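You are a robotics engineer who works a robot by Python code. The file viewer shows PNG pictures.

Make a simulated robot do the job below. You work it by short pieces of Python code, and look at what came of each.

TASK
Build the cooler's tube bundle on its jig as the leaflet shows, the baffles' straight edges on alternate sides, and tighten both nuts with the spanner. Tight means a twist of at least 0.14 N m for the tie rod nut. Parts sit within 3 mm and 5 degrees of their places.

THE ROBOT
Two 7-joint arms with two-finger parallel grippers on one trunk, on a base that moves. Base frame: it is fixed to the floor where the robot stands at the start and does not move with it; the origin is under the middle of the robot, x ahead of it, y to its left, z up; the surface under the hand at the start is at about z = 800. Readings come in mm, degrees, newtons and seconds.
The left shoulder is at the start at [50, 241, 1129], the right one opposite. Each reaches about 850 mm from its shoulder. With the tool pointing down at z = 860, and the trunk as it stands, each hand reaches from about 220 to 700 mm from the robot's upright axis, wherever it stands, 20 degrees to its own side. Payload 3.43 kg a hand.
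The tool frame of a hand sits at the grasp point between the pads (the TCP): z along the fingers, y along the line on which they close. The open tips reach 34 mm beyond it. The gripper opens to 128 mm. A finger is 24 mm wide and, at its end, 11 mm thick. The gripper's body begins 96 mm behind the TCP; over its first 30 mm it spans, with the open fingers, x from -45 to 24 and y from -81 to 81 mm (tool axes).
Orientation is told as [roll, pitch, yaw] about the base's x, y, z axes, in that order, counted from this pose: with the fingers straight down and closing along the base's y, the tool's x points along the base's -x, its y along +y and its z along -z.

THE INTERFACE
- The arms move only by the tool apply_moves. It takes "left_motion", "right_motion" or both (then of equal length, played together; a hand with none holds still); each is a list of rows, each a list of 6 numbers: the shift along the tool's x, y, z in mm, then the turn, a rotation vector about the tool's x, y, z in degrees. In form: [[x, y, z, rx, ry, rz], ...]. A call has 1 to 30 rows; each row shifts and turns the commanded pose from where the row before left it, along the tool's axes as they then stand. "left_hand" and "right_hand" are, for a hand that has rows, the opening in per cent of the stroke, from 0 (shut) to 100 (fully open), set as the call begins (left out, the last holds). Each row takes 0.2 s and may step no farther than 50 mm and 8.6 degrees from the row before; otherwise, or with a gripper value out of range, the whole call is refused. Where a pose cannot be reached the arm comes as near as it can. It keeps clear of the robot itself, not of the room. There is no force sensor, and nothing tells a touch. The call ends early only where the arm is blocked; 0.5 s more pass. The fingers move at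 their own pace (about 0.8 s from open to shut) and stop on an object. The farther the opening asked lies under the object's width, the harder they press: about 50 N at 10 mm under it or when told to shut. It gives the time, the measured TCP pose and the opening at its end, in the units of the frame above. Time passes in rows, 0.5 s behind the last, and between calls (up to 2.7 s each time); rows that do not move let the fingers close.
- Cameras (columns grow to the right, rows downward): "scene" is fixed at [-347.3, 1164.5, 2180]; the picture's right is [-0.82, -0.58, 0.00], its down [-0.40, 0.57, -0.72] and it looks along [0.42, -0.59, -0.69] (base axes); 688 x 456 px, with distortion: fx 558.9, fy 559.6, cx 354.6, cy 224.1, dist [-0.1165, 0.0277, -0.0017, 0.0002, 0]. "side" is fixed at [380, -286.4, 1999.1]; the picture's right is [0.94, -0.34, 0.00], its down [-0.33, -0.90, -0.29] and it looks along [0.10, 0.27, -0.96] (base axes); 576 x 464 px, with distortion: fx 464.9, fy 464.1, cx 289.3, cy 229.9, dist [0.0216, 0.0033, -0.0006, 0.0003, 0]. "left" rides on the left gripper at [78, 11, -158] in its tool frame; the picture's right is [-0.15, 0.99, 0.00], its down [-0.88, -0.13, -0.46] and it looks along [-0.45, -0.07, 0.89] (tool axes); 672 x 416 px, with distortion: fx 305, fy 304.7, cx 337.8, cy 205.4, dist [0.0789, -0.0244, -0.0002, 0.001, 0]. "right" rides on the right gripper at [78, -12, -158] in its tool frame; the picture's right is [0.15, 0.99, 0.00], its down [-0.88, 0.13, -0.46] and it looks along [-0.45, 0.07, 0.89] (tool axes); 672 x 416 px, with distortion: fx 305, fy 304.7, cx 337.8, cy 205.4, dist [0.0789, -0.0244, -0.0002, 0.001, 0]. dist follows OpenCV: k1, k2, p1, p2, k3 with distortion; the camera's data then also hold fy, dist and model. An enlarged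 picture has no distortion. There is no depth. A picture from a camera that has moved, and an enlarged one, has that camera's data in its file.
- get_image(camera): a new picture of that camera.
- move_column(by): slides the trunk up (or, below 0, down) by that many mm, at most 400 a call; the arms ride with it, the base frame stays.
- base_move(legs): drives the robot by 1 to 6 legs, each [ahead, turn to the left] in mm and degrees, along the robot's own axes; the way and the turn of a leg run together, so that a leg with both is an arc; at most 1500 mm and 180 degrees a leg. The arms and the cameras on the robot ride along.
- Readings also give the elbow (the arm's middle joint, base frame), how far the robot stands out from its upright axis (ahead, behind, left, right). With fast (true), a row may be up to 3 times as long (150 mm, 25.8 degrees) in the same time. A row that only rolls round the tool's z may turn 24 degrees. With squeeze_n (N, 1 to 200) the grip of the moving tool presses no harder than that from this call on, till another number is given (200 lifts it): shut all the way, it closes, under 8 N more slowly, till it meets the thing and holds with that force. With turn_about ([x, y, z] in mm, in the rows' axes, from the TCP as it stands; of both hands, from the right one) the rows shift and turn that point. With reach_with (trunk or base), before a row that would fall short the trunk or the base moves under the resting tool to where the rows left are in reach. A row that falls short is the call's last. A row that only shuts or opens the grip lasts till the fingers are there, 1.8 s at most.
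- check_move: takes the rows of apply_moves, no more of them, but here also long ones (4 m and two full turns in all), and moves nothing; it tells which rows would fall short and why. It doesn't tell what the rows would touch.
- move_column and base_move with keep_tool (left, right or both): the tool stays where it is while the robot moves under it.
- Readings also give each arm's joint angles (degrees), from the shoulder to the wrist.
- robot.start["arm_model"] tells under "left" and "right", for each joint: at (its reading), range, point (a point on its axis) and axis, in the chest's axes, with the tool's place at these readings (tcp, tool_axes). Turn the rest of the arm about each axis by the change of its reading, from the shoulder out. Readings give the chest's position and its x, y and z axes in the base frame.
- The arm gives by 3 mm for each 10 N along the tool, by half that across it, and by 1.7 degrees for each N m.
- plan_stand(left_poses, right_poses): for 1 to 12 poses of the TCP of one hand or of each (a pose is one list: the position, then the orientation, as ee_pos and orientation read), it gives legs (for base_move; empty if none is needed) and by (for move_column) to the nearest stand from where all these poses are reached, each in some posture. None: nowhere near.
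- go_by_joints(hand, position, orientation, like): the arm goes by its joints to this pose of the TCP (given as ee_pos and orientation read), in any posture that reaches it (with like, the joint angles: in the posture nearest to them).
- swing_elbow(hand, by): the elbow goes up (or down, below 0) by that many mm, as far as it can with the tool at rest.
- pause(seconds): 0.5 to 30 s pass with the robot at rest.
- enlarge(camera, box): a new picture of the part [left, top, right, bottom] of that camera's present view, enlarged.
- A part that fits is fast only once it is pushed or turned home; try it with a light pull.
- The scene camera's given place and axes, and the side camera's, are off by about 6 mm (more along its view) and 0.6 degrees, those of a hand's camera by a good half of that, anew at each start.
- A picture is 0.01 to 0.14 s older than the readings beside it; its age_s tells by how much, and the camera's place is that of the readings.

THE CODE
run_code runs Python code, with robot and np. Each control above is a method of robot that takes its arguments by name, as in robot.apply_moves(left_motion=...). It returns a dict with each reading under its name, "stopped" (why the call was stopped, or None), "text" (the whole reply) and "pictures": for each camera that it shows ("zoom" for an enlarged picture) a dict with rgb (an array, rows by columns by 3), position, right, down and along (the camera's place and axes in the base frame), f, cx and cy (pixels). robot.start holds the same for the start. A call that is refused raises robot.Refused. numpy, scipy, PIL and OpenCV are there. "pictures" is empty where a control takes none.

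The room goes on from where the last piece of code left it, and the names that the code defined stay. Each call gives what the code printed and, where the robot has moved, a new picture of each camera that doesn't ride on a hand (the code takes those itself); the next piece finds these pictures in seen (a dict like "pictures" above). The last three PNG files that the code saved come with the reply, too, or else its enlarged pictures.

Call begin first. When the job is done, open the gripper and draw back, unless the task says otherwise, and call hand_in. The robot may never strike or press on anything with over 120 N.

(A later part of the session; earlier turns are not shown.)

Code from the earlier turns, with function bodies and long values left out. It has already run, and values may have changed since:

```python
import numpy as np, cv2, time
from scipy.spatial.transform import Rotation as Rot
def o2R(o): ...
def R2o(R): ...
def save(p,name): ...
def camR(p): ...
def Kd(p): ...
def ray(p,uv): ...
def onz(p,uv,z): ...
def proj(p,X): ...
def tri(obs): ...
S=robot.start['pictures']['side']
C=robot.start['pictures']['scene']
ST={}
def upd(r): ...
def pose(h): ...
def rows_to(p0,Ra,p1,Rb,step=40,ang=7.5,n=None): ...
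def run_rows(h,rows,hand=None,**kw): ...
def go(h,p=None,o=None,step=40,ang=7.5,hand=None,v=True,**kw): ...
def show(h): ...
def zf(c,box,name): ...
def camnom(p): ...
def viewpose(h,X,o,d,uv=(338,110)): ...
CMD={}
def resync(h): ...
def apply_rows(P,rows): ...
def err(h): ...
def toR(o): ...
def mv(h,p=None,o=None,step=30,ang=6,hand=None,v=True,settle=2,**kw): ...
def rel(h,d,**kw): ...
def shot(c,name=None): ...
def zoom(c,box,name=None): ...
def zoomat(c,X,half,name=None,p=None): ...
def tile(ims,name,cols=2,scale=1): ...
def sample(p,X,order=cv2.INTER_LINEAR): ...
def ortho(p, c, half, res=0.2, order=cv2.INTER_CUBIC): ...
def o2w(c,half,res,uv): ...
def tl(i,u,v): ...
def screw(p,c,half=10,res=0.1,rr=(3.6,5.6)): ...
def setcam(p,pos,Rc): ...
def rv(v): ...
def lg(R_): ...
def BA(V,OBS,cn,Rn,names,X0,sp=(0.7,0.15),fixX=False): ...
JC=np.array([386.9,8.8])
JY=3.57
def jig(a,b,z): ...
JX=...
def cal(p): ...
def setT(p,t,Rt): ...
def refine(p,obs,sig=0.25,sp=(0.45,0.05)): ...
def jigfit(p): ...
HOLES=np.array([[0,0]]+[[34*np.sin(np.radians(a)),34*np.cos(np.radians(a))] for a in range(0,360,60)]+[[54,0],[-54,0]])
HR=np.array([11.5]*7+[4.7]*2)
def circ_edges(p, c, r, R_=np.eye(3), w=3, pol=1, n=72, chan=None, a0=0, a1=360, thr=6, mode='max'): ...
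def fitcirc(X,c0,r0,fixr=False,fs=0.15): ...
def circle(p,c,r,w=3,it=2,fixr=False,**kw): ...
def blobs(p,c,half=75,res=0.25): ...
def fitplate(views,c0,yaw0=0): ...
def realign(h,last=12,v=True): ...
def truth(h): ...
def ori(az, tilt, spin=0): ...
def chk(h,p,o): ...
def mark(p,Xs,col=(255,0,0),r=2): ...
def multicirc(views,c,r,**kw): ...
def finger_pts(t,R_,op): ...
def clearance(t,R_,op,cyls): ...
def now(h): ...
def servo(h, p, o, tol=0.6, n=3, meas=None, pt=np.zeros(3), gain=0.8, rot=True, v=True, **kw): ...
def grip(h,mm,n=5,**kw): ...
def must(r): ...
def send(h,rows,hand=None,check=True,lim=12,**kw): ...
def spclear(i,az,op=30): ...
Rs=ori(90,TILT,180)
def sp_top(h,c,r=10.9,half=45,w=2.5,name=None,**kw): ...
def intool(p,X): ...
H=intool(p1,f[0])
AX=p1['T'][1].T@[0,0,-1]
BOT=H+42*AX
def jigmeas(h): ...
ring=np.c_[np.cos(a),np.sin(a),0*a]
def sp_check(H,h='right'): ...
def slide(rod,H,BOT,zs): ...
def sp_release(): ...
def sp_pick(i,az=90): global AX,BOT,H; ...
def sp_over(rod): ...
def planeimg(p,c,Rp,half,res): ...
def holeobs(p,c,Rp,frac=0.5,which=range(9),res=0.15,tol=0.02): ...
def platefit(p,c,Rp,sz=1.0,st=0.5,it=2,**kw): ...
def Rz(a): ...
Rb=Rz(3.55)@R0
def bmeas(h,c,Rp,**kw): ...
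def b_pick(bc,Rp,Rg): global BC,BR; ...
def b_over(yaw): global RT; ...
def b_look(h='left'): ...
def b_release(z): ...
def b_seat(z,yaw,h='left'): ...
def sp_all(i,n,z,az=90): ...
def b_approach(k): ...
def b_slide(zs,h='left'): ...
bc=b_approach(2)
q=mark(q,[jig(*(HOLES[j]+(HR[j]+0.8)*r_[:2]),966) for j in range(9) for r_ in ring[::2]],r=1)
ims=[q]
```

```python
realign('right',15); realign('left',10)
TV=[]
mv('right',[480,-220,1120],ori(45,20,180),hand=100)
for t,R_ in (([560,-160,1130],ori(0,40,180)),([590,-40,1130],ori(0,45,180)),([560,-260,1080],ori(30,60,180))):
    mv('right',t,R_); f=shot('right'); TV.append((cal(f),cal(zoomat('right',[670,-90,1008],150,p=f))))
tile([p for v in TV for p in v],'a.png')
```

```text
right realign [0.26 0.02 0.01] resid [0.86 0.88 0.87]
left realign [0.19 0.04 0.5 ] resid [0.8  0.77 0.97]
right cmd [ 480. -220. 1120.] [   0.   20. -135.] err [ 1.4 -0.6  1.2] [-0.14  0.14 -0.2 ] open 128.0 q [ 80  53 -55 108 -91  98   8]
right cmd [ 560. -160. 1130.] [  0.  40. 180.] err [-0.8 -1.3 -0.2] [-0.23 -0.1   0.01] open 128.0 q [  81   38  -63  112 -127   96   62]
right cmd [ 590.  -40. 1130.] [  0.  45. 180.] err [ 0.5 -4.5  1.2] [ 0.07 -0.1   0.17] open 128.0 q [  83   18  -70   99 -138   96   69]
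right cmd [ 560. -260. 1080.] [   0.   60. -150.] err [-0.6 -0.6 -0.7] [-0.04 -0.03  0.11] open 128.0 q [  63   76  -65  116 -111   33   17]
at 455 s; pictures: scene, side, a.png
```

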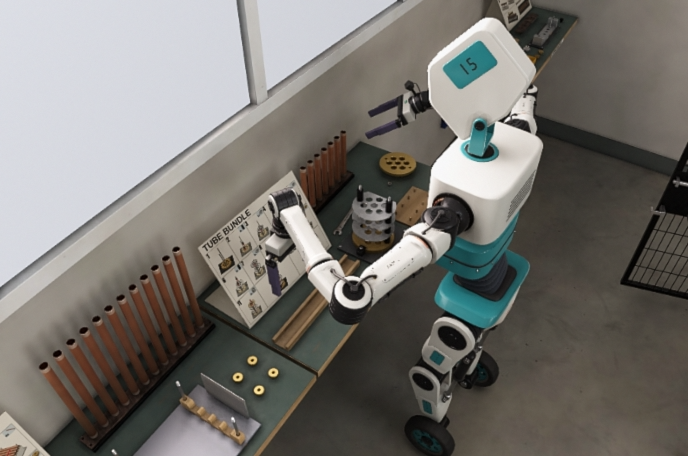

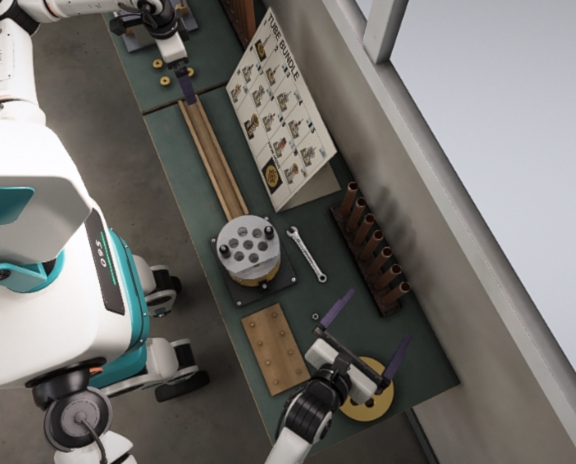

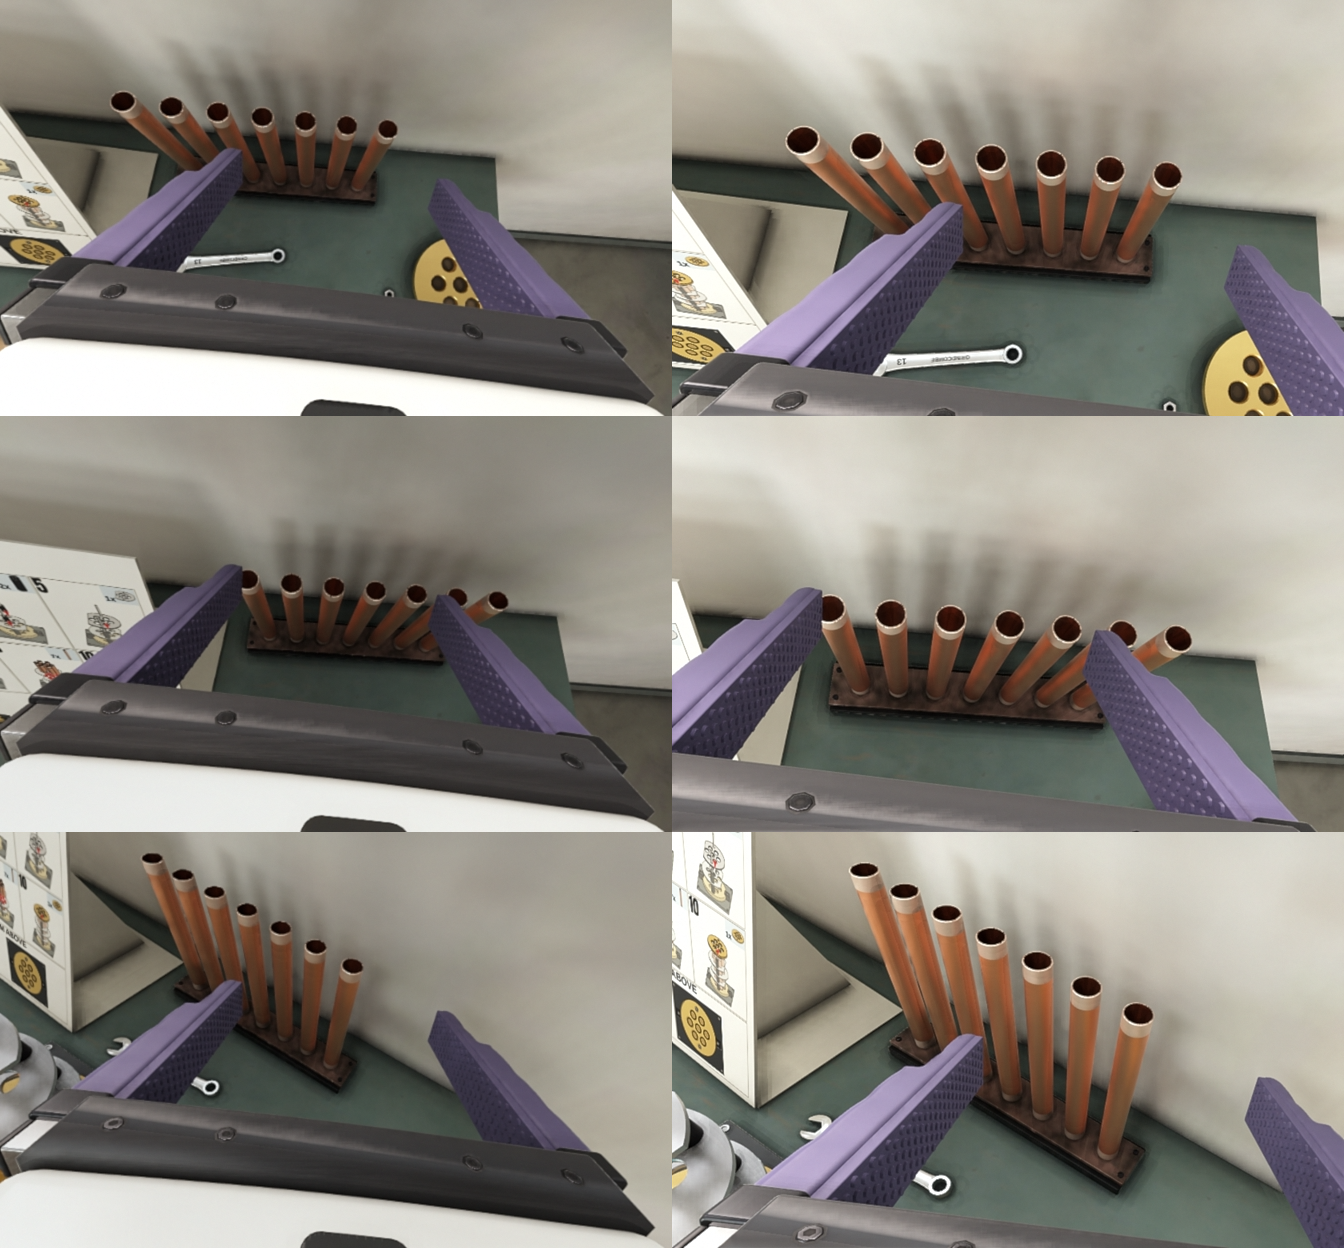

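```python
A,B,C_=TV[0][1],TV[1][1],TV[2][1]
ua=[(1167,173),(1110,167),(1051,162),(991,156),(930,151),(867,146),(801,139)]
uc=[(1137,1013),(1085,986),(1037,960),(991,936),(946,912),(904,890),(864,871)]
TB=[]
for a,c in zip(ua,uc):
    X,e=tri([(A,(a[0]-672,a[1])),(C_,(c[0]-672,c[1]-832))])
    c2,e2,rs=multicirc([A,B,C_],X,9.3,pol=1,w=2,thr=8); print(X,c2,e2,[tuple(map(float,r)) for r in rs]); TB.append(c2)
print('table corner',onz(A,(1315-672,216),800),onz(B,(1256-672,660-416),800))
print('rack corner',tri([(A,(1149-672,277)),(C_,(1119-672,1184-832))]))
z1=cal(zoomat('right',[676,-190,830],45)); z2=cal(zoomat('right',[676,-190,1000],45))
tile([z1,z2,ortho(A,[672,-90,1011],140,0.42)[200:-200]],'a.png')
print('sill',tri([(S,(377,63)),(C,(262,100))]))
```

```text
[ 672.09 -208.44 1019.27] [ 671.75 -209.15 1019.6 ] [0.57, 0.74, 0.18] [(9.72, 0.96), (9.71, 1.0), (9.68, 0.92)]
[ 669.32 -166.68 1019.69] [ 669.03 -167.23 1019.7 ] [0.53, 0.68, 0.15] [(9.66, 0.99), (9.7, 0.69), (9.63, 0.97)]
[ 666.82 -125.   1019.64] [ 666.41 -125.28 1019.63] [0.54, 0.63, 0.09] [(9.72, 0.96), (9.67, 0.97), (9.63, 0.94)]
[ 664.81  -82.99 1018.93] [ 663.82  -83.38 1019.63] [0.54, 0.57, 0.07] [(9.68, 0.96), (9.71, 0.96), (9.69, 0.78)]
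[ 660.83  -42.08 1020.64] [ 661.2   -41.41 1019.61] [0.45, 0.47, 0.06] [(9.68, 1.0), (9.71, 1.0), (9.57, 0.81)]
[ 657.91   -0.45 1020.56] [ 658.62    0.47 1019.63] [0.49, 0.43, 0.09] [(9.67, 0.97), (9.77, 0.94), (9.61, 0.76)]
[ 657.44   45.35 1016.58] [ 656.01   42.39 1019.61] [0.45, 0.36, 0.11] [(9.7, 1.0), (9.66, 0.71), (9.65, 0.69)]
table corner [ 764.06 -454.14  800.  ] [ 766.34 -456.82  800.  ]
rack corner (array([ 647.45, -240.63,  819.19]), [0.42, 0.42])
sill (array([ 703.1 ,  144.53, 1306.22]), [5.24, 5.24])
at 455 s; pictures: a.png
```

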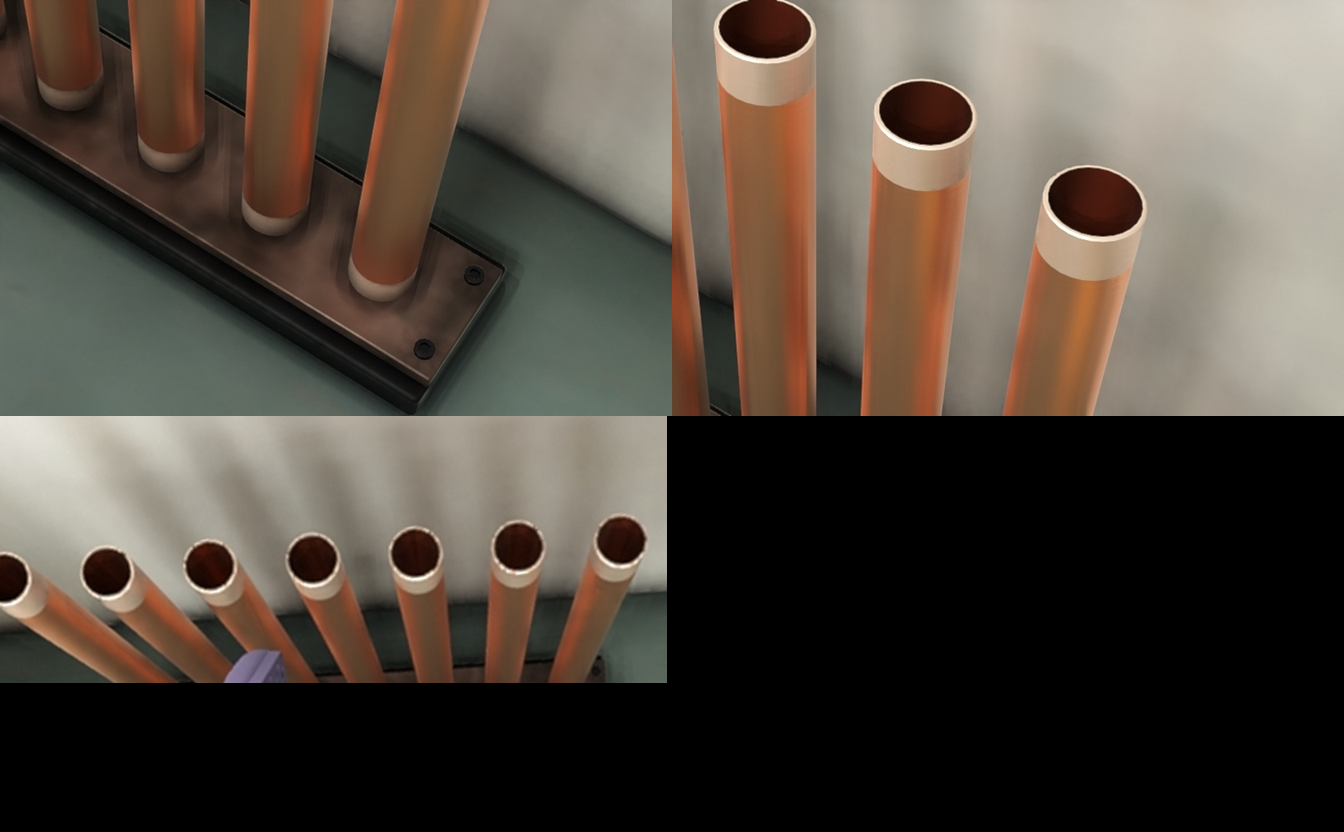

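```python
TT=25
TP=np.array([-6,0,34.])+12*np.array([np.sin(np.radians(TT)),0,-np.cos(np.radians(TT))])  # tube top centre in tool
print(TP, ori(0,TT,180).T@[0,0,1])
def slot(j,z): return jig(*HOLES[j],z)
for j in range(7): print(j,HOLES[j],slot(j,1016))
fixed=[(np.r_[JX[n][:2],1008],11) for n in('rn','rf')]+[(JX[n],4) for n in('rn','rf')]
def finger_pts(t,R_,op):
    P=[]
    for s in (-1,1):
        for z in np.r_[np.arange(34,0,-1.),np.arange(0,-60,-3.)]:
            th=11 if z>-10 else 16
            for x in np.linspace(-12,12,9):
                for y in np.linspace(op/2,op/2+th,5): P.append([x,s*y,z])
    return t+np.array(P)@R_.T
def tclear(j,az,placed,z=1016,op=27):
    R_=ori(az+JY,TT,180); t=slot(j,z)-R_@TP
    return clearance(t,R_,op,fixed+[(slot(k,1016),11) for k in placed])
for j in range(1,7):
    print(j,[(az,float(round(tclear(j,az,[k for k in range(1,7) if k!=j]),1))) for az in (-60,0,60,120)])
for az,j in ((0,1),(60,3),(120,2),(-60,2),(0,4),(120,5),(-60,5),(60,6)):
    R_=ori(az+JY,TT,180); print(az,j,chk('right',slot(j,1240)-R_@TP,R_)[:200])
R_=ori(JY,TT,180)
for k in (0,6): print(chk('right',TB[k]+[0,0,100]-R_@TP,R_)[:200])
```

```text
[-0.93  0.   23.12] [ 0.42  0.   -0.91]
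0 [0. 0.] [ 386.9    8.8 1016. ]
1 [ 0. 34.] [ 384.78   42.73 1016.  ]
2 [29.44 17.  ] [ 415.23   27.6  1016.  ]
3 [ 29.44 -17.  ] [ 417.35   -6.33 1016.  ]
4 [  0. -34.] [ 389.02  -25.13 1016.  ]
5 [-29.44 -17.  ] [ 358.57  -10.   1016.  ]
6 [-29.44  17.  ] [ 356.45   23.93 1016.  ]
1 [(-60, -1.5), (0, 2.2), (60, -1.5), (120, -1.5)]
2 [(-60, 2.2), (0, -1.5), (60, -5.7), (120, 2.2)]
3 [(-60, -5.7), (0, -1.5), (60, 2.2), (120, -5.7)]
4 [(-60, -1.5), (0, 2.2), (60, -1.5), (120, -1.5)]
5 [(-60, 2.2), (0, -1.5), (60, -5.7), (120, 2.2)]
6 [(-60, -5.7), (0, -1.5), (60, 2.2), (120, -5.7)]
0 1 every row is in reach
60 3 every row is in reach
120 2 every row is in reach
-60 2 every row is in reach
0 4 every row is in reach
120 5 every row is in reach
-60 5 every row is in reach
60 6 every row is in reach
every row is in reach
every row is in reach
at 455 s; pictures: scene, side
```

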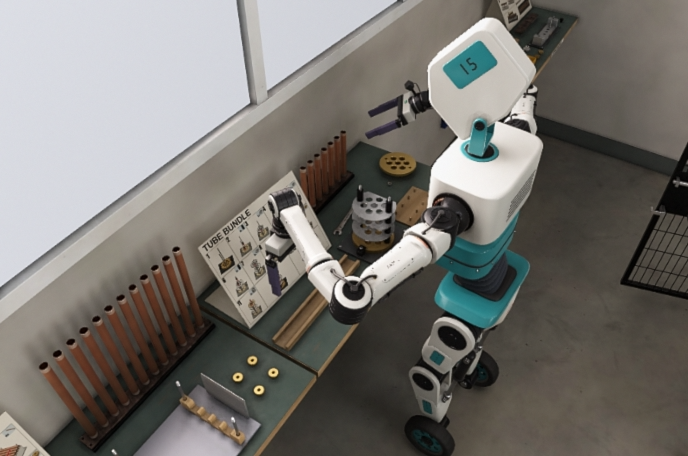

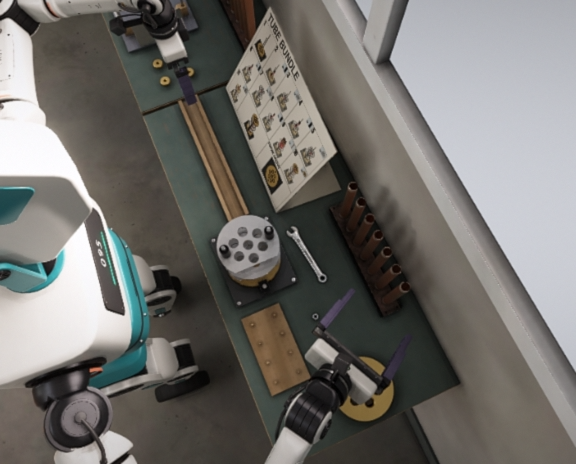

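```python
s1=zoom('side',[330,0,576,260]); s2=zoom('scene',[180,30,380,190])
def line(x,z): return [jig(x-JC[0],y,z) for y in range(-600,600,15)]
for x,z,c in ((700,1306,(255,0,0)),(740,1306,(0,0,255)),(700,1250,(0,160,0))):
    s1=mark(s1,line(x,z),c,r=1); s2=mark(s2,line(x,z),c,r=1)
tile([s1,s2],'a.png')
```

```text
at 455 s; pictures: a.png
```

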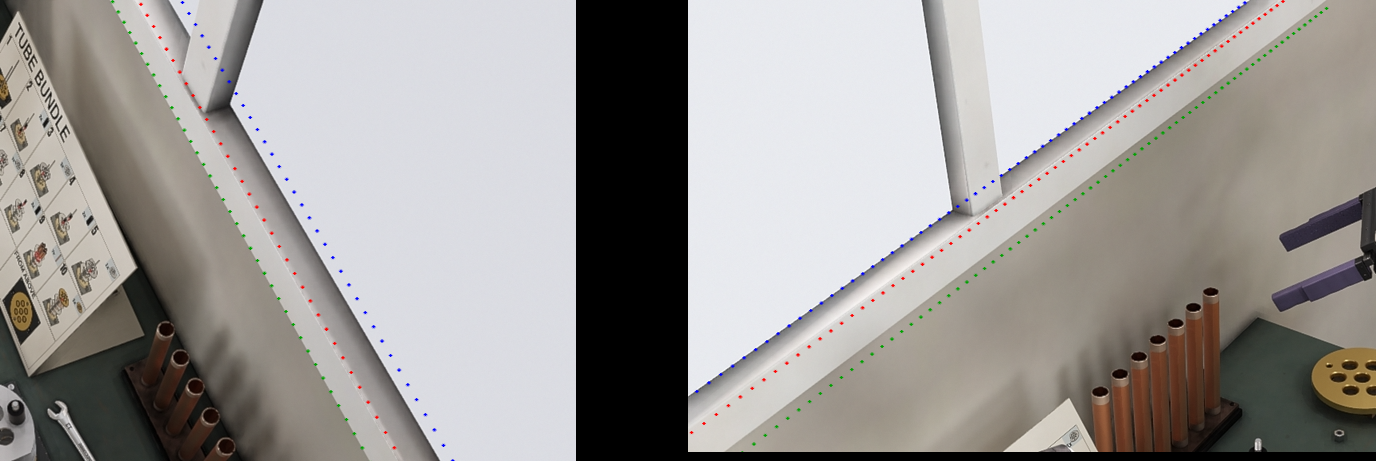

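```python
UP=np.array([np.sin(np.radians(TT)),0,-np.cos(np.radians(TT))])
TP=np.array([-6,0,34.])+15*UP
print([float(round(tclear(j,az,pl),1)) for j,az,pl in ((2,0,[]),(5,0,[2]),(1,0,[2,5]),(4,0,[1,2,5]),(3,60,[1,2,4,5]),(6,60,[1,2,3,4,5]))])
Rt0=ori(JY,TT,180)
def tb_top(c,half=45,**kw):
    p=cal(zoomat('right',c,half)); f=circle(p,c,9.7,pol=1,w=2.2,thr=8,**kw); return p,f
mv('right',[580,-210,1110],Rt0,hand=30/1.28)
k=0
mv('right',TB[k]+[-15,0,35]-Rt0@TP,Rt0)
servo('right',TB[k]+[0,0,25],Rt0,pt=TP,tol=0.8)
p,f=tb_top(TB[k]); print(f,TB[k])
im=(255*(p['rgb']/255.)**0.45).astype(np.uint8)
tile([p,im],'a.png')
```

```text
[-0.0, 2.0, 2.2, 4.4, 0.6, 2.2]
right cmd [ 580. -210. 1110.] [   0.     25.   -176.43] err [ 1.1 -1.   1.7] [-0.35 -0.22 -0.14] open 84.0 q [  87   41  -68   95 -110   93   46]
right cmd [ 647.84 -209.7  1072.95] [   0.     25.   -176.43] err [-2.74 -2.1   0.45] [-0.18 -0.01  0.05] open 51.8 q [  85   33  -70   78 -113   86   37]
right servo 3 err [-0.76  2.16 -0.54] [-0.11 -0.    0.12] q [  85   31  -71   73 -114   84   35]
(array([ 671.55, -208.28, 1019.6 ]), np.float64(9.919888743537923), 1.0) [ 671.75 -209.15 1019.6 ]
at 463 s; pictures: scene, side, a.png
```

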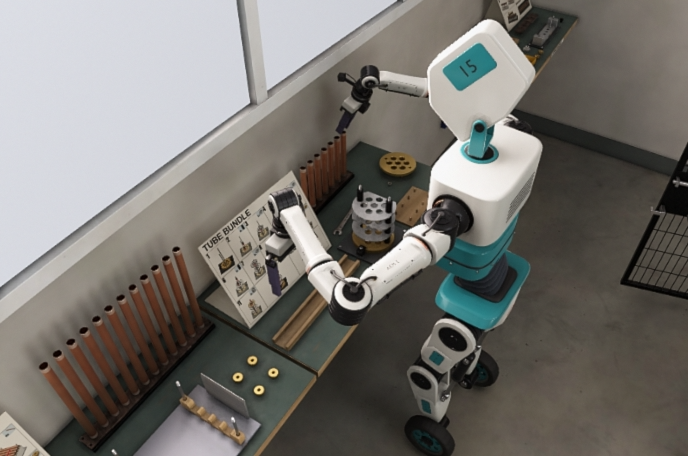

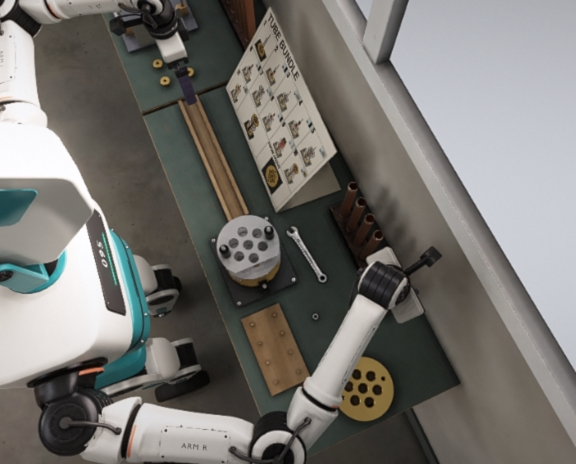

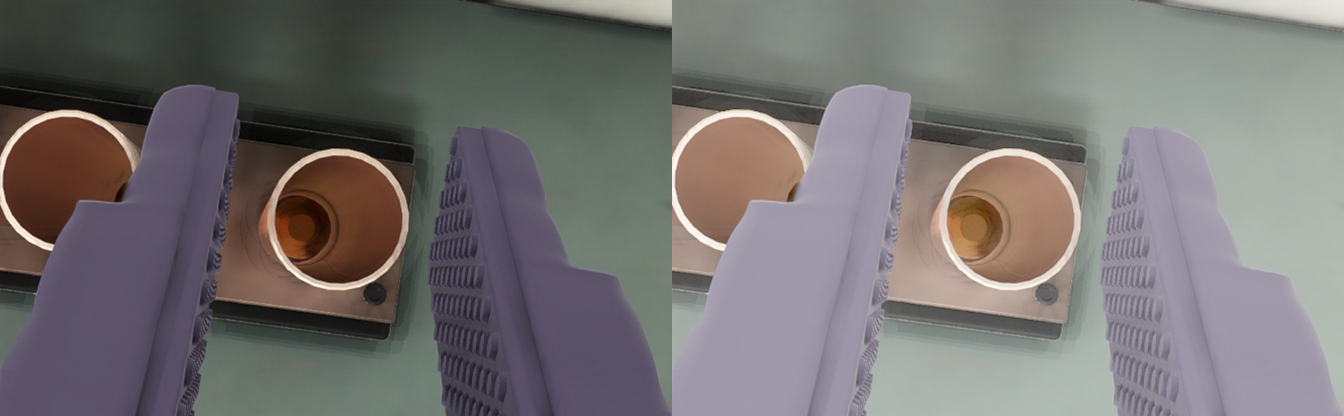

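```python
def tb_center(k,dz):
    for it in range(5):
        p,f=tb_top(TB[k]); t,Rt=p['T']; e=f[0]+[0,0,dz]-(t+Rt@(TP+[0,-0.5,0])); er=lg(Rt0@Rt.T)
        if np.linalg.norm(e[:2])<0.9 and abs(e[2])<1.2: break
        Rn_=rv(er*0.7)@CMD['right'][1] if np.linalg.norm(er)>0.25 else CMD['right'][1]
        mv('right',CMD['right'][0]+e*(0.6 if np.linalg.norm(e)<4 else 0.9),Rn_,v=False,step=8)
    print('centre',it,e,er,ST['right_opening']); return e
def tb_grip(k):
    global H,AX,BOT
    e=tb_center(k,20)
    if ST['right_opening']>31.5: raise RuntimeError('opening')
    rel('right',[0,0,-20+e[2]],step=7,v=False)
    p0,f=tb_top(TB[k]); print('down',intool(p0,f[0])-TP)
    if abs(intool(p0,f[0])[1]+0.5)>1.0: 
        tb_center(k,0); p0,f=tb_top(TB[k])
    grip('right',0,n=6,squeeze_n=30)
    p1,f=tb_top(TB[k]); H=intool(p1,f[0]); AX=p1['T'][1].T@[0,0,-1]; BOT=H+200*AX; print('H',H,'AX',AX)
    for d in (20,30):
        rel('right',[0,0,d],step=7,v=False); t,Rt=now('right'); p2,f=tb_top(t+Rt@H); print('lift',t+Rt@H-TB[k],intool(p2,f[0])-H)
    return [p0,p1,p2]
grip('right',30,n=3)
ims=tb_grip(0)
ims.append(zoom('scene',[300,100,380,190]))
tile(ims,'a.png')
```

```text
right opening 30.0
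centre 1 [ 0.    0.47 -0.16] [ 0.11  0.02 -0.09] 30.0
down [-0.54 -1.34 -0.08]
right opening 20.8
H [-0.14 -0.45 20.35] AX [-0.42 -0.    0.91]
lift [ 0.89  0.33 20.45] [-0.01  0.02 -0.  ]
lift [-0.32 -0.13 49.5 ] [0.01 0.02 0.  ]
at 470 s; pictures: scene, side, a.png
```

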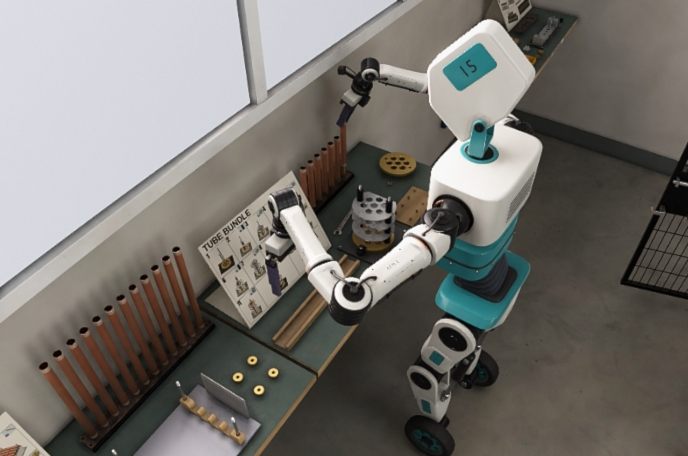

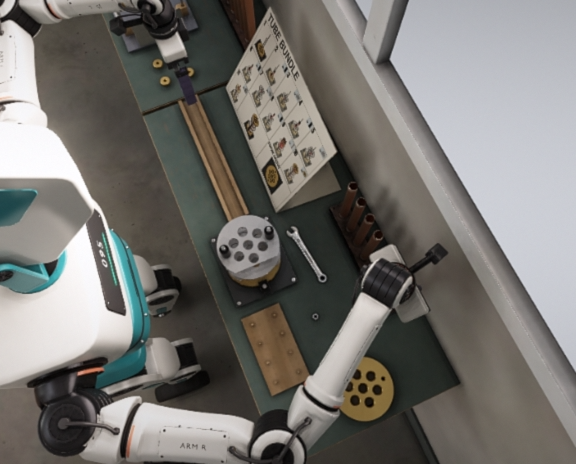

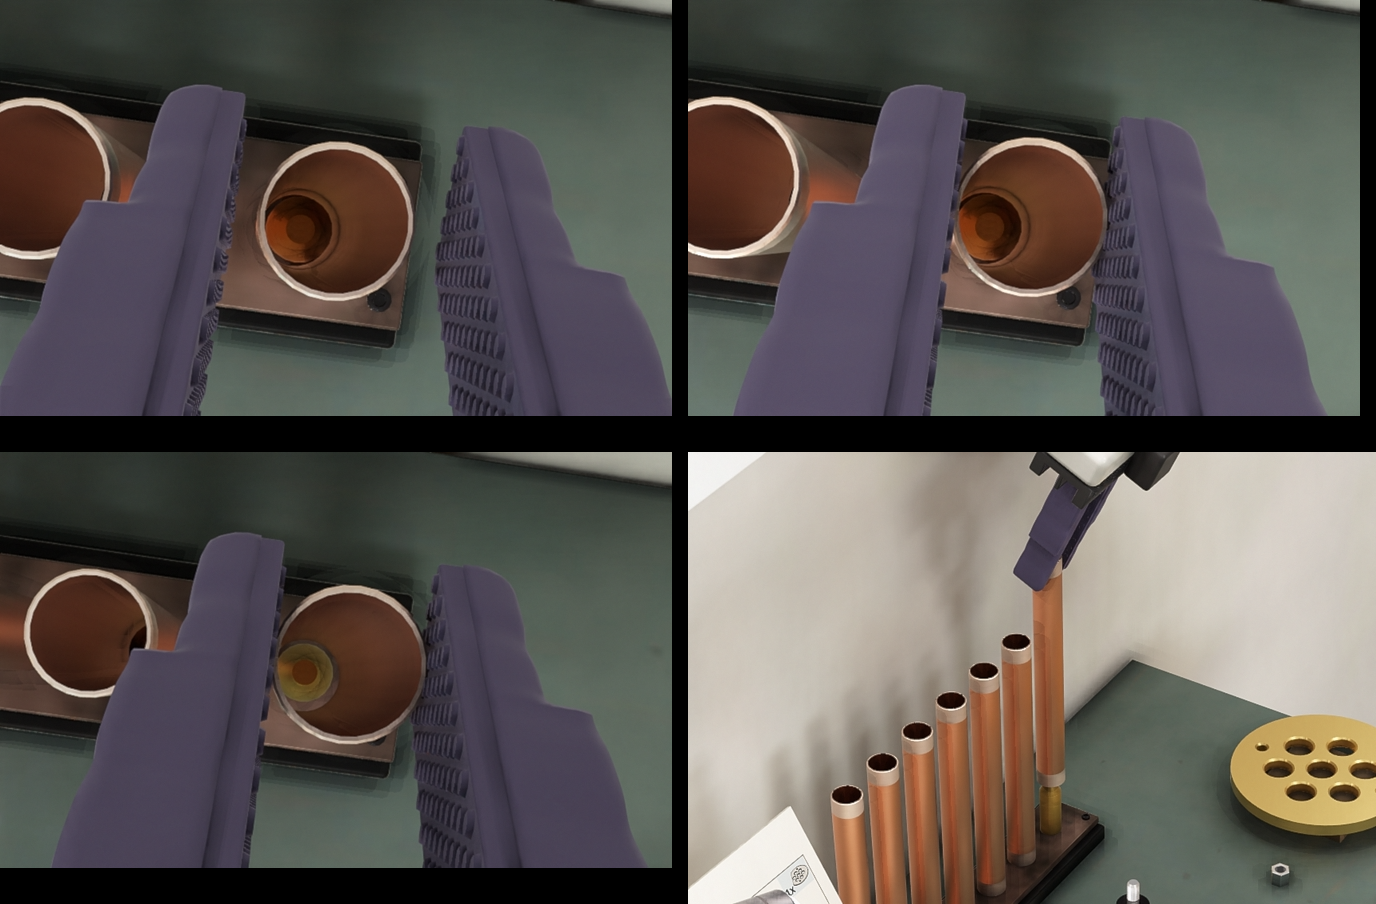

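```python
def tb_bot(bg=0):
    global BOT,AX
    t,Rt=now('right'); p=cal(zoomat('right',t+Rt@H,35)); t,Rt=p['T']
    ft=circle(p,t+Rt@H,9.9,R_=np.eye(3),pol=1,w=1.5,thr=8)
    fb=circle(p,t+Rt@BOT,10.0,pol=bg,w=2.5,thr=2,fixr=True)
    dt=intool(p,ft[0])-H; db=None if fb is None else intool(p,fb[0])-BOT
    print('top shift',dt,'bottom shift',db,None if fb is None else round(fb[2],2))
    return mark(p,t+Rt@BOT+10*ring,(0,255,0),r=1),db
def tb_carry(j,az):
    global RJ
    rel('right',[0,0,20],step=10,v=False,settle=0)
    rel('right',[-110,0,15],step=15,v=False)
    im,db=tb_bot(); ims.append(im)
    R1=ori(az+JY,TT,180); a=R1@AX; ax=np.cross(a,[0,0,-1.]); RJ=Rot.from_rotvec(ax).as_matrix()@R1
    c=CMD['right']; b=c[0]+c[1]@BOT
    mv('right',np.r_[b[0]-20,b[1],1045]-RJ@BOT,RJ,step=20,ang=4,v=False)
    mv('right',slot(j,1045)-RJ@BOT,RJ,step=20,v=False)
    servo('right',slot(j,1035),RJ,pt=BOT,n=1)
ims=[]
mv('left',[370,330,1080],[-30,0,0]); mv('left',[360,190,1020],[-52,0,0])
tb_carry(2,0)
rel('right',[0,0,-50],step=10)
servo('right',slot(2,970),RJ,pt=BOT,meas=jigmeas,tol=0.6,gain=0.7)
im,db=tb_bot(); ims.append(im)
o=jigfit(zoomat('left',[*JC,930],120)); print(o.get('fit'))
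t,Rt=jigmeas('right')
oz=setT(zoomat('left',slot(2,975),35),*o['T']); ims+=[o,mark(mark(oz,t+Rt@BOT+11*ring,(0,255,0),r=1),slot(2,966)+12.4*ring,r=1)]
tile(ims,'a.png')
```

```text
left cmd [ 370.  330. 1080.] [-30.   0.   0.] err [ 2.  -0.1  1. ] [ 0.3  0.1 -0.3] open 127.8 q [  87   85  -75  109  -59   88 -154]
left cmd [ 360.  190. 1020.] [-52.   0.  -0.] err [ 1.1  0.6 -0.3] [-0.   0.  -0.2] open 127.8 q [  69   81  -80  119  -49   56 -161]
top shift [-0.02 -0.   -0.01] bottom shift [-0.42 -0.74 -0.2 ] 0.75
right servo 1 err [1.05 0.11 0.45] [-0.11  0.1   0.13] q [124   9 -79  95 -80 100  84]
right cmd [ 406.41   26.77 1205.15] [   0.02   25.01 -176.42] err [-0.81 -0.17 -2.55] [-0.17  0.1   0.15] open 20.8 q [120  10 -82 102 -84  96  89]
right servo 2 err [ 0.2  -0.29 -0.22] [-0.21  0.12  0.04] q [118  10 -84 104 -85  95  90]
top shift [-0.01  0.01 -0.  ] bottom shift [-0.43 -0.68 -0.2 ] 0.49
(4, array([ 0.43,  0.18,  0.43,  0.01, -0.02, -0.03]), np.float64(0.1696974325054579))
at 486 s; pictures: scene, side, a.png
```

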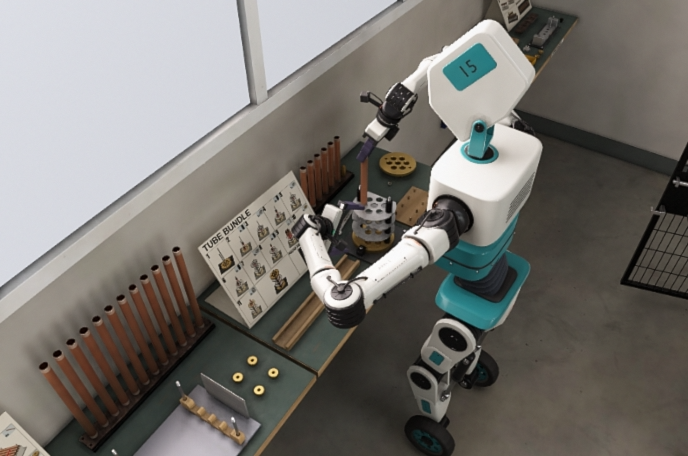

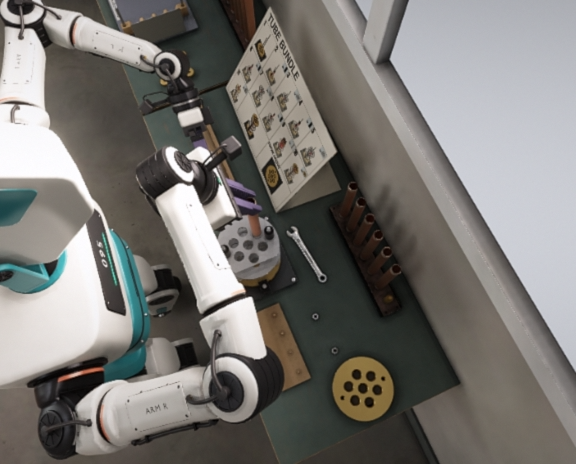

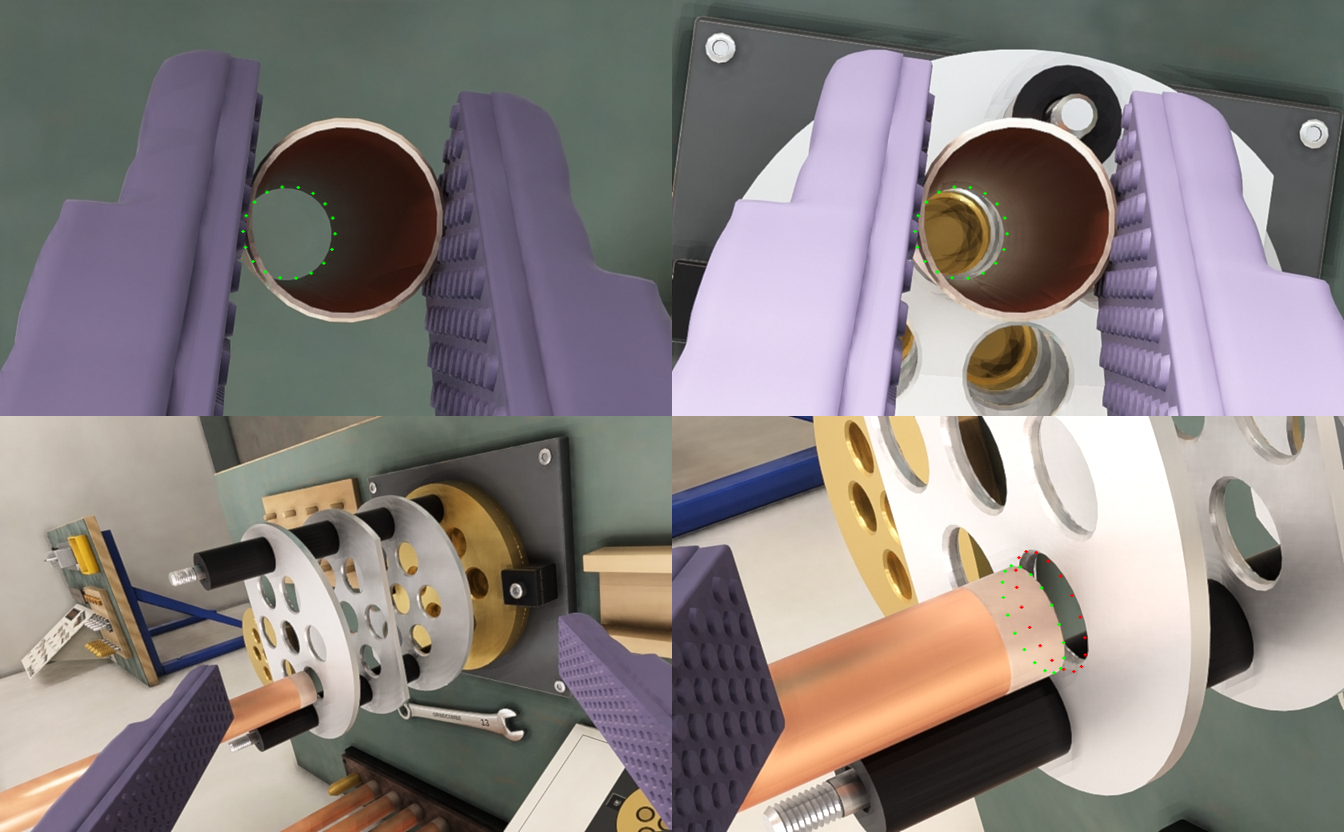

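```python
BOT=BOT+db; AX=(BOT-H)/np.linalg.norm(BOT-H)
def upright(az):
    R1=ori(az+JY,TT,180); return Rot.from_rotvec(np.cross(R1@AX,[0,0,-1.])).as_matrix()@R1
RJ=upright(0)
servo('right',slot(2,969),RJ,pt=BOT,meas=jigmeas,tol=0.6,gain=0.7)
def tb_feed(j,zs):
    for zt in zs:
        t,Rt=now('right'); b=t+Rt@BOT; top=t+Rt@H
        lat=(slot(j,0)-top)[:2]; lat=lat*0.5 if (np.linalg.norm(lat)>0.9 and b[2]<962) else lat*0
        rel('right',np.r_[lat,zt-b[2]],step=3 if b[2]-zt<16 else 8,v=False)
        t,Rt=now('right'); p,f=tb_top(t+Rt@H); t,Rt=p['T']; b=t+Rt@BOT; d=intool(p,f[0])-H
        print('bottom',b-slot(j,0),'top',(t+Rt@H-slot(j,0))[:2],'err',err('right')[0],'in-hand',d,round(f[1],2))
        if np.linalg.norm(d)>0.8 or b[2]-zt>2.3 or f[1]>10.05: raise RuntimeError('resistance')
tb_feed(2,[959,923,913,877,867,833,823,819])
tile([zoomat('left',[*JC,930],140),zoomat('right',slot(2,1019),50)],'a.png')
```

```text
right servo 3 err [-0.37 -0.73 -0.34] [-0.36 -0.09 -0.18] q [118  10 -84 104 -85  95  91]
bottom [  0.82  -0.05 959.27] top [0.43 0.57] err [ 0.38 -0.21 -1.07] in-hand [ 0. -0.  0.] 9.91
bottom [  0.37   0.38 922.58] top [0.05 1.15] err [ 0.08  0.29 -2.19] in-hand [ 0.   -0.01  0.  ] 9.91
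bottom [ -0.07  -0.25 914.14] top [-0.56  0.7 ] err [-1.19  0.57 -1.22] in-hand [ 0.01 -0.01  0.  ] 9.91
bottom [  1.59  -0.58 875.99] top [1.15 0.35] err [ 1.61  0.27 -1.68] in-hand [ 0.   -0.01  0.  ] 9.91
bottom [  0.22   0.64 867.59] top [-0.92  0.58] err [-0.72  0.44 -1.19] in-hand [-0.   -0.02 -0.  ] 9.91
bottom [  1.01  -0.67 832.79] top [ 0.5  -1.41] err [ 0.32 -0.87 -1.3 ] in-hand [-0.   -0.01 -0.  ] 9.91
bottom [  0.49   0.1  821.81] top [-0.04 -0.06] err [ 0.27 -0.57 -4.21] in-hand [0.01 0.   0.01] 9.91
bottom [  0.3   -0.7  819.79] top [ 0.41 -0.38] err [ 0.77 -1.17 -2.4 ] in-hand [ 0.01 -0.01  0.  ] 9.91
at 499 s; pictures: scene, side, a.png
```

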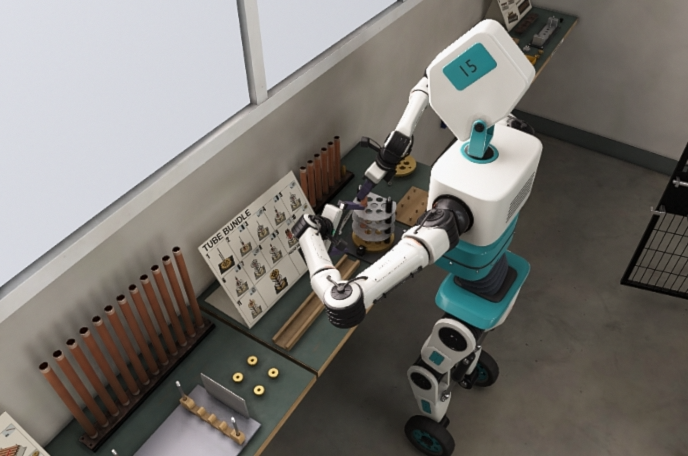

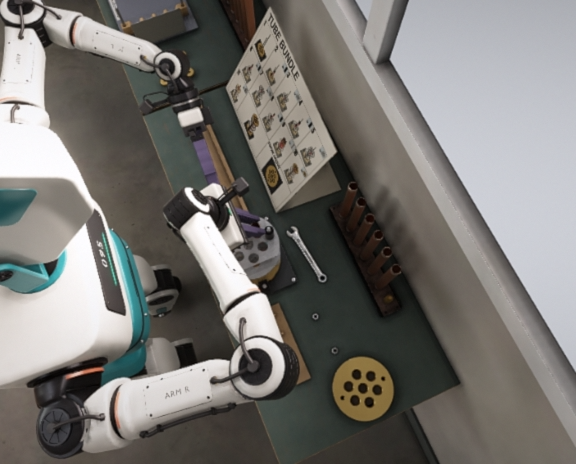

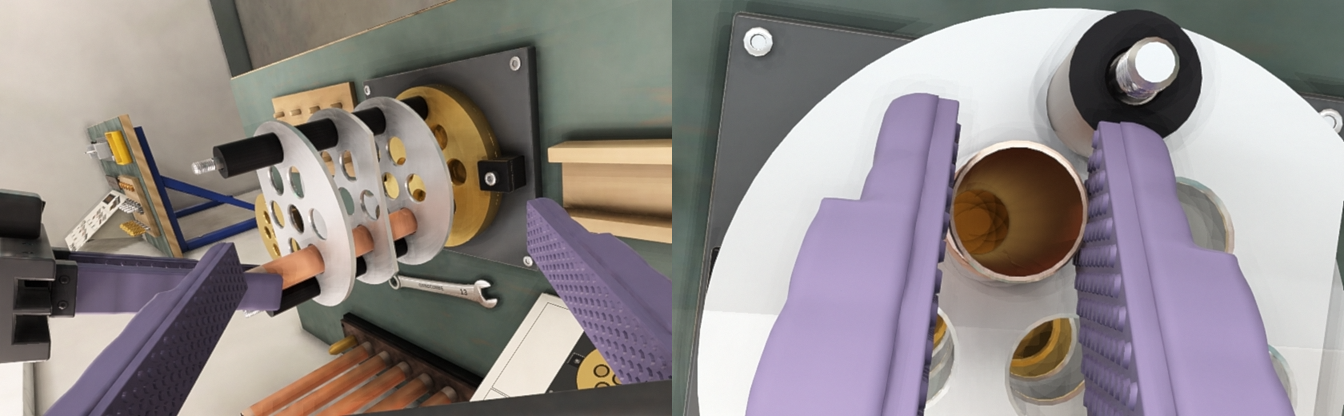

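```python
def tb_release(j):
    grip('right',27,n=4)
    rel('right',[0,0,25],step=6,v=False); rel('right',[0,0,35],step=20,v=False)
    q=jigfit(zoomat('right',[*JC,900],130)); z=setT(zoomat('right',slot(j,1016),45),*q['T'])
    f=circle(z,slot(j,1016),9.9,pol=1,w=2.5,thr=8); print('top',f[0]-slot(j,0),f[1:]); return z
z=tb_release(2)
o=jigfit(zoomat('left',[*JC,930],120)); oz=setT(zoomat('left',slot(2,1010),35),*o['T'])
print(multicirc([z,oz],slot(2,1016),9.9,pol=1,w=2.5,thr=8))
tile([z,mark(oz,slot(2,1016)+11*ring,r=1)],'a.png')
```

```text
right opening 26.7
top [   0.33   -0.51 1016.  ] (np.float64(9.953865119603025), 1.0)
(array([ 415.65,   27.2 , 1017.2 ]), [0.13, 0.13], [(np.float64(9.91), 1.0), (np.float64(9.81), 0.99)])
at 502 s; pictures: scene, side, a.png
```

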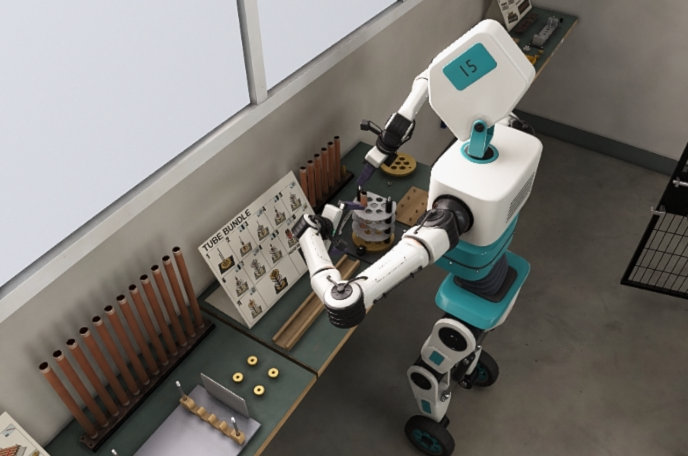

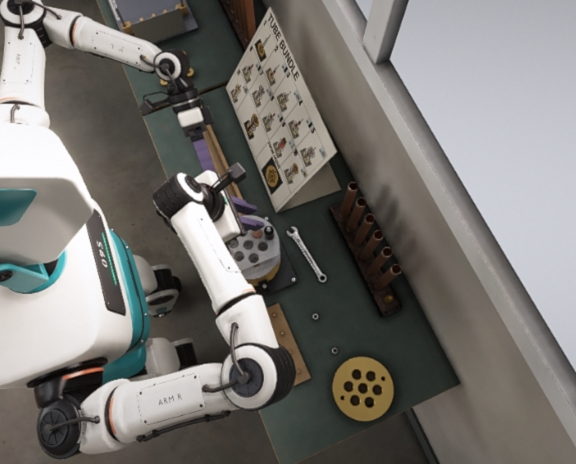

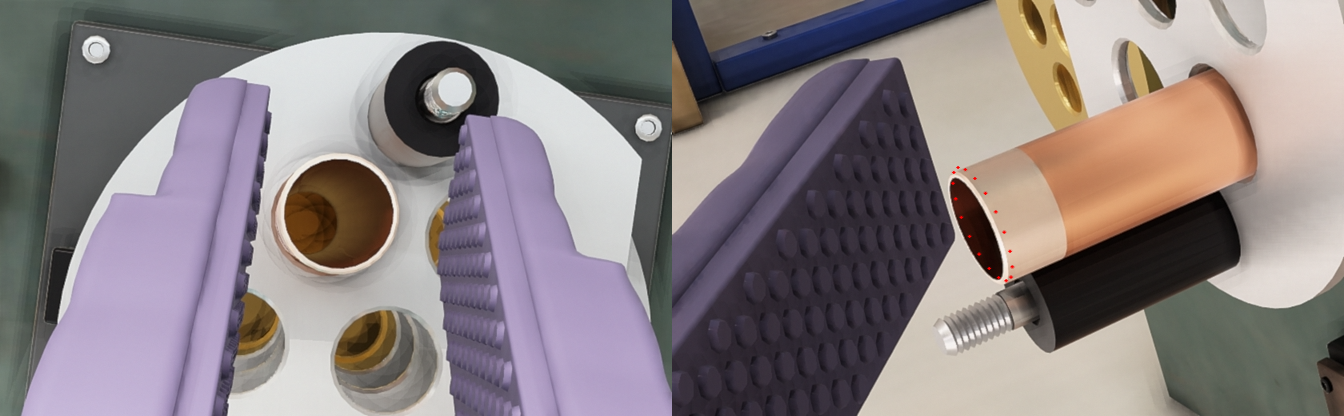

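```python
def tb_fetch(k):
    mv('right',np.r_[CMD['right'][0][:2],1110],v=False,hand=30/1.28,squeeze_n=30,settle=0)
    mv('right',TB[k]+[-60,0,65]-Rt0@TP,Rt0,v=False,settle=0)
    mv('right',TB[k]+[0,0,28]-Rt0@TP,Rt0,v=False,step=15)
    tb_grip(k)
def tb_to(j,az):
    global RJ,BOT,AX
    rel('right',[0,0,20],step=10,v=False,settle=0)
    rel('right',[-110,0,15],step=15,v=False)
    im,db=tb_bot(); ims.append(im)
    if db is None or np.linalg.norm(db)>3: raise RuntimeError('bottom not found')
    BOT=BOT+db; AX=(BOT-H)/np.linalg.norm(BOT-H); RJ=upright(az)
    c=CMD['right']; b=c[0]+c[1]@BOT
    mv('right',np.r_[b[0]-20,b[1],1045]-RJ@BOT,RJ,step=20,ang=4,v=False)
    mv('right',slot(j,1045)-RJ@BOT,RJ,step=20,v=False)
    servo('right',slot(j,1035),RJ,pt=BOT,n=2,tol=1.2,gain=0.7)
    rel('right',[0,0,-55],step=10,v=False)
    servo('right',slot(j,969.5),RJ,pt=BOT,meas=jigmeas,tol=0.6,gain=0.7,n=4)
    im,db=tb_bot(); ims.append(im)
def tb_all(k,j,az,last=820.5):
    tb_fetch(k); tb_to(j,az); tb_feed(j,[959,923,913,877,867,833,last]); ims.append(tb_release(j))
realign('right',15)
ims=[]
tb_all(1,5,0)
ims.append(zoomat('left',[*JC,930],140))
tile(ims,'a.png')
```

```text
right realign [-0.02 -0.07  0.06] resid [0.71 0.61 0.81]
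centre 1 [-0.32 -0.48  0.62] [0.21 0.02 0.14] 29.7
down [-1.61 -0.28  1.66]
right opening 20.9
H [-1.26 -0.45 22.07] AX [-0.42 -0.    0.91]
lift [ 0.59 -1.06 20.58] [0. 0. 0.]
lift [ 0.19 -0.56 48.6 ] [-0.01 -0.02 -0.  ]
top shift [-0.01 -0.01 -0.01] bottom shift [0.06 0.25 0.03] 0.71
Traceback (most recent call last):
  File "code63", line 25, in <module>
    tb_all(1,5,0)
    ~~~~~~^^^^^^^
  File "code63", line 22, in tb_all
    tb_fetch(k); tb_to(j,az); tb_feed(j,[959,923,913,877,867,833,last]); ims.append(tb_release(j))
                 ~~~~~^^^^^^
  File "code63", line 16, in tb_to
    mv('right',slot(j,1045)-RJ@BOT,RJ,step=20,v=False)
    ~~^^^^^^^^^^^^^^^^^^^^^^^^^^^^^^^^^^^^^^^^^^^^^^^^
RuntimeError: not sent: right hand would fall short: row 12 (row 12: the arm would meet the robot's body; short by 6.0 mm and 0.0 degrees; the last pose is in reach with the trunk moved by -100.0 mm; with reach_with the robot looks for a place from which the rows are in reach)
at 519 s; pictures: scene, side, 1469_zoom.png, 1474_zoom.png, 1481_zoom.png
```

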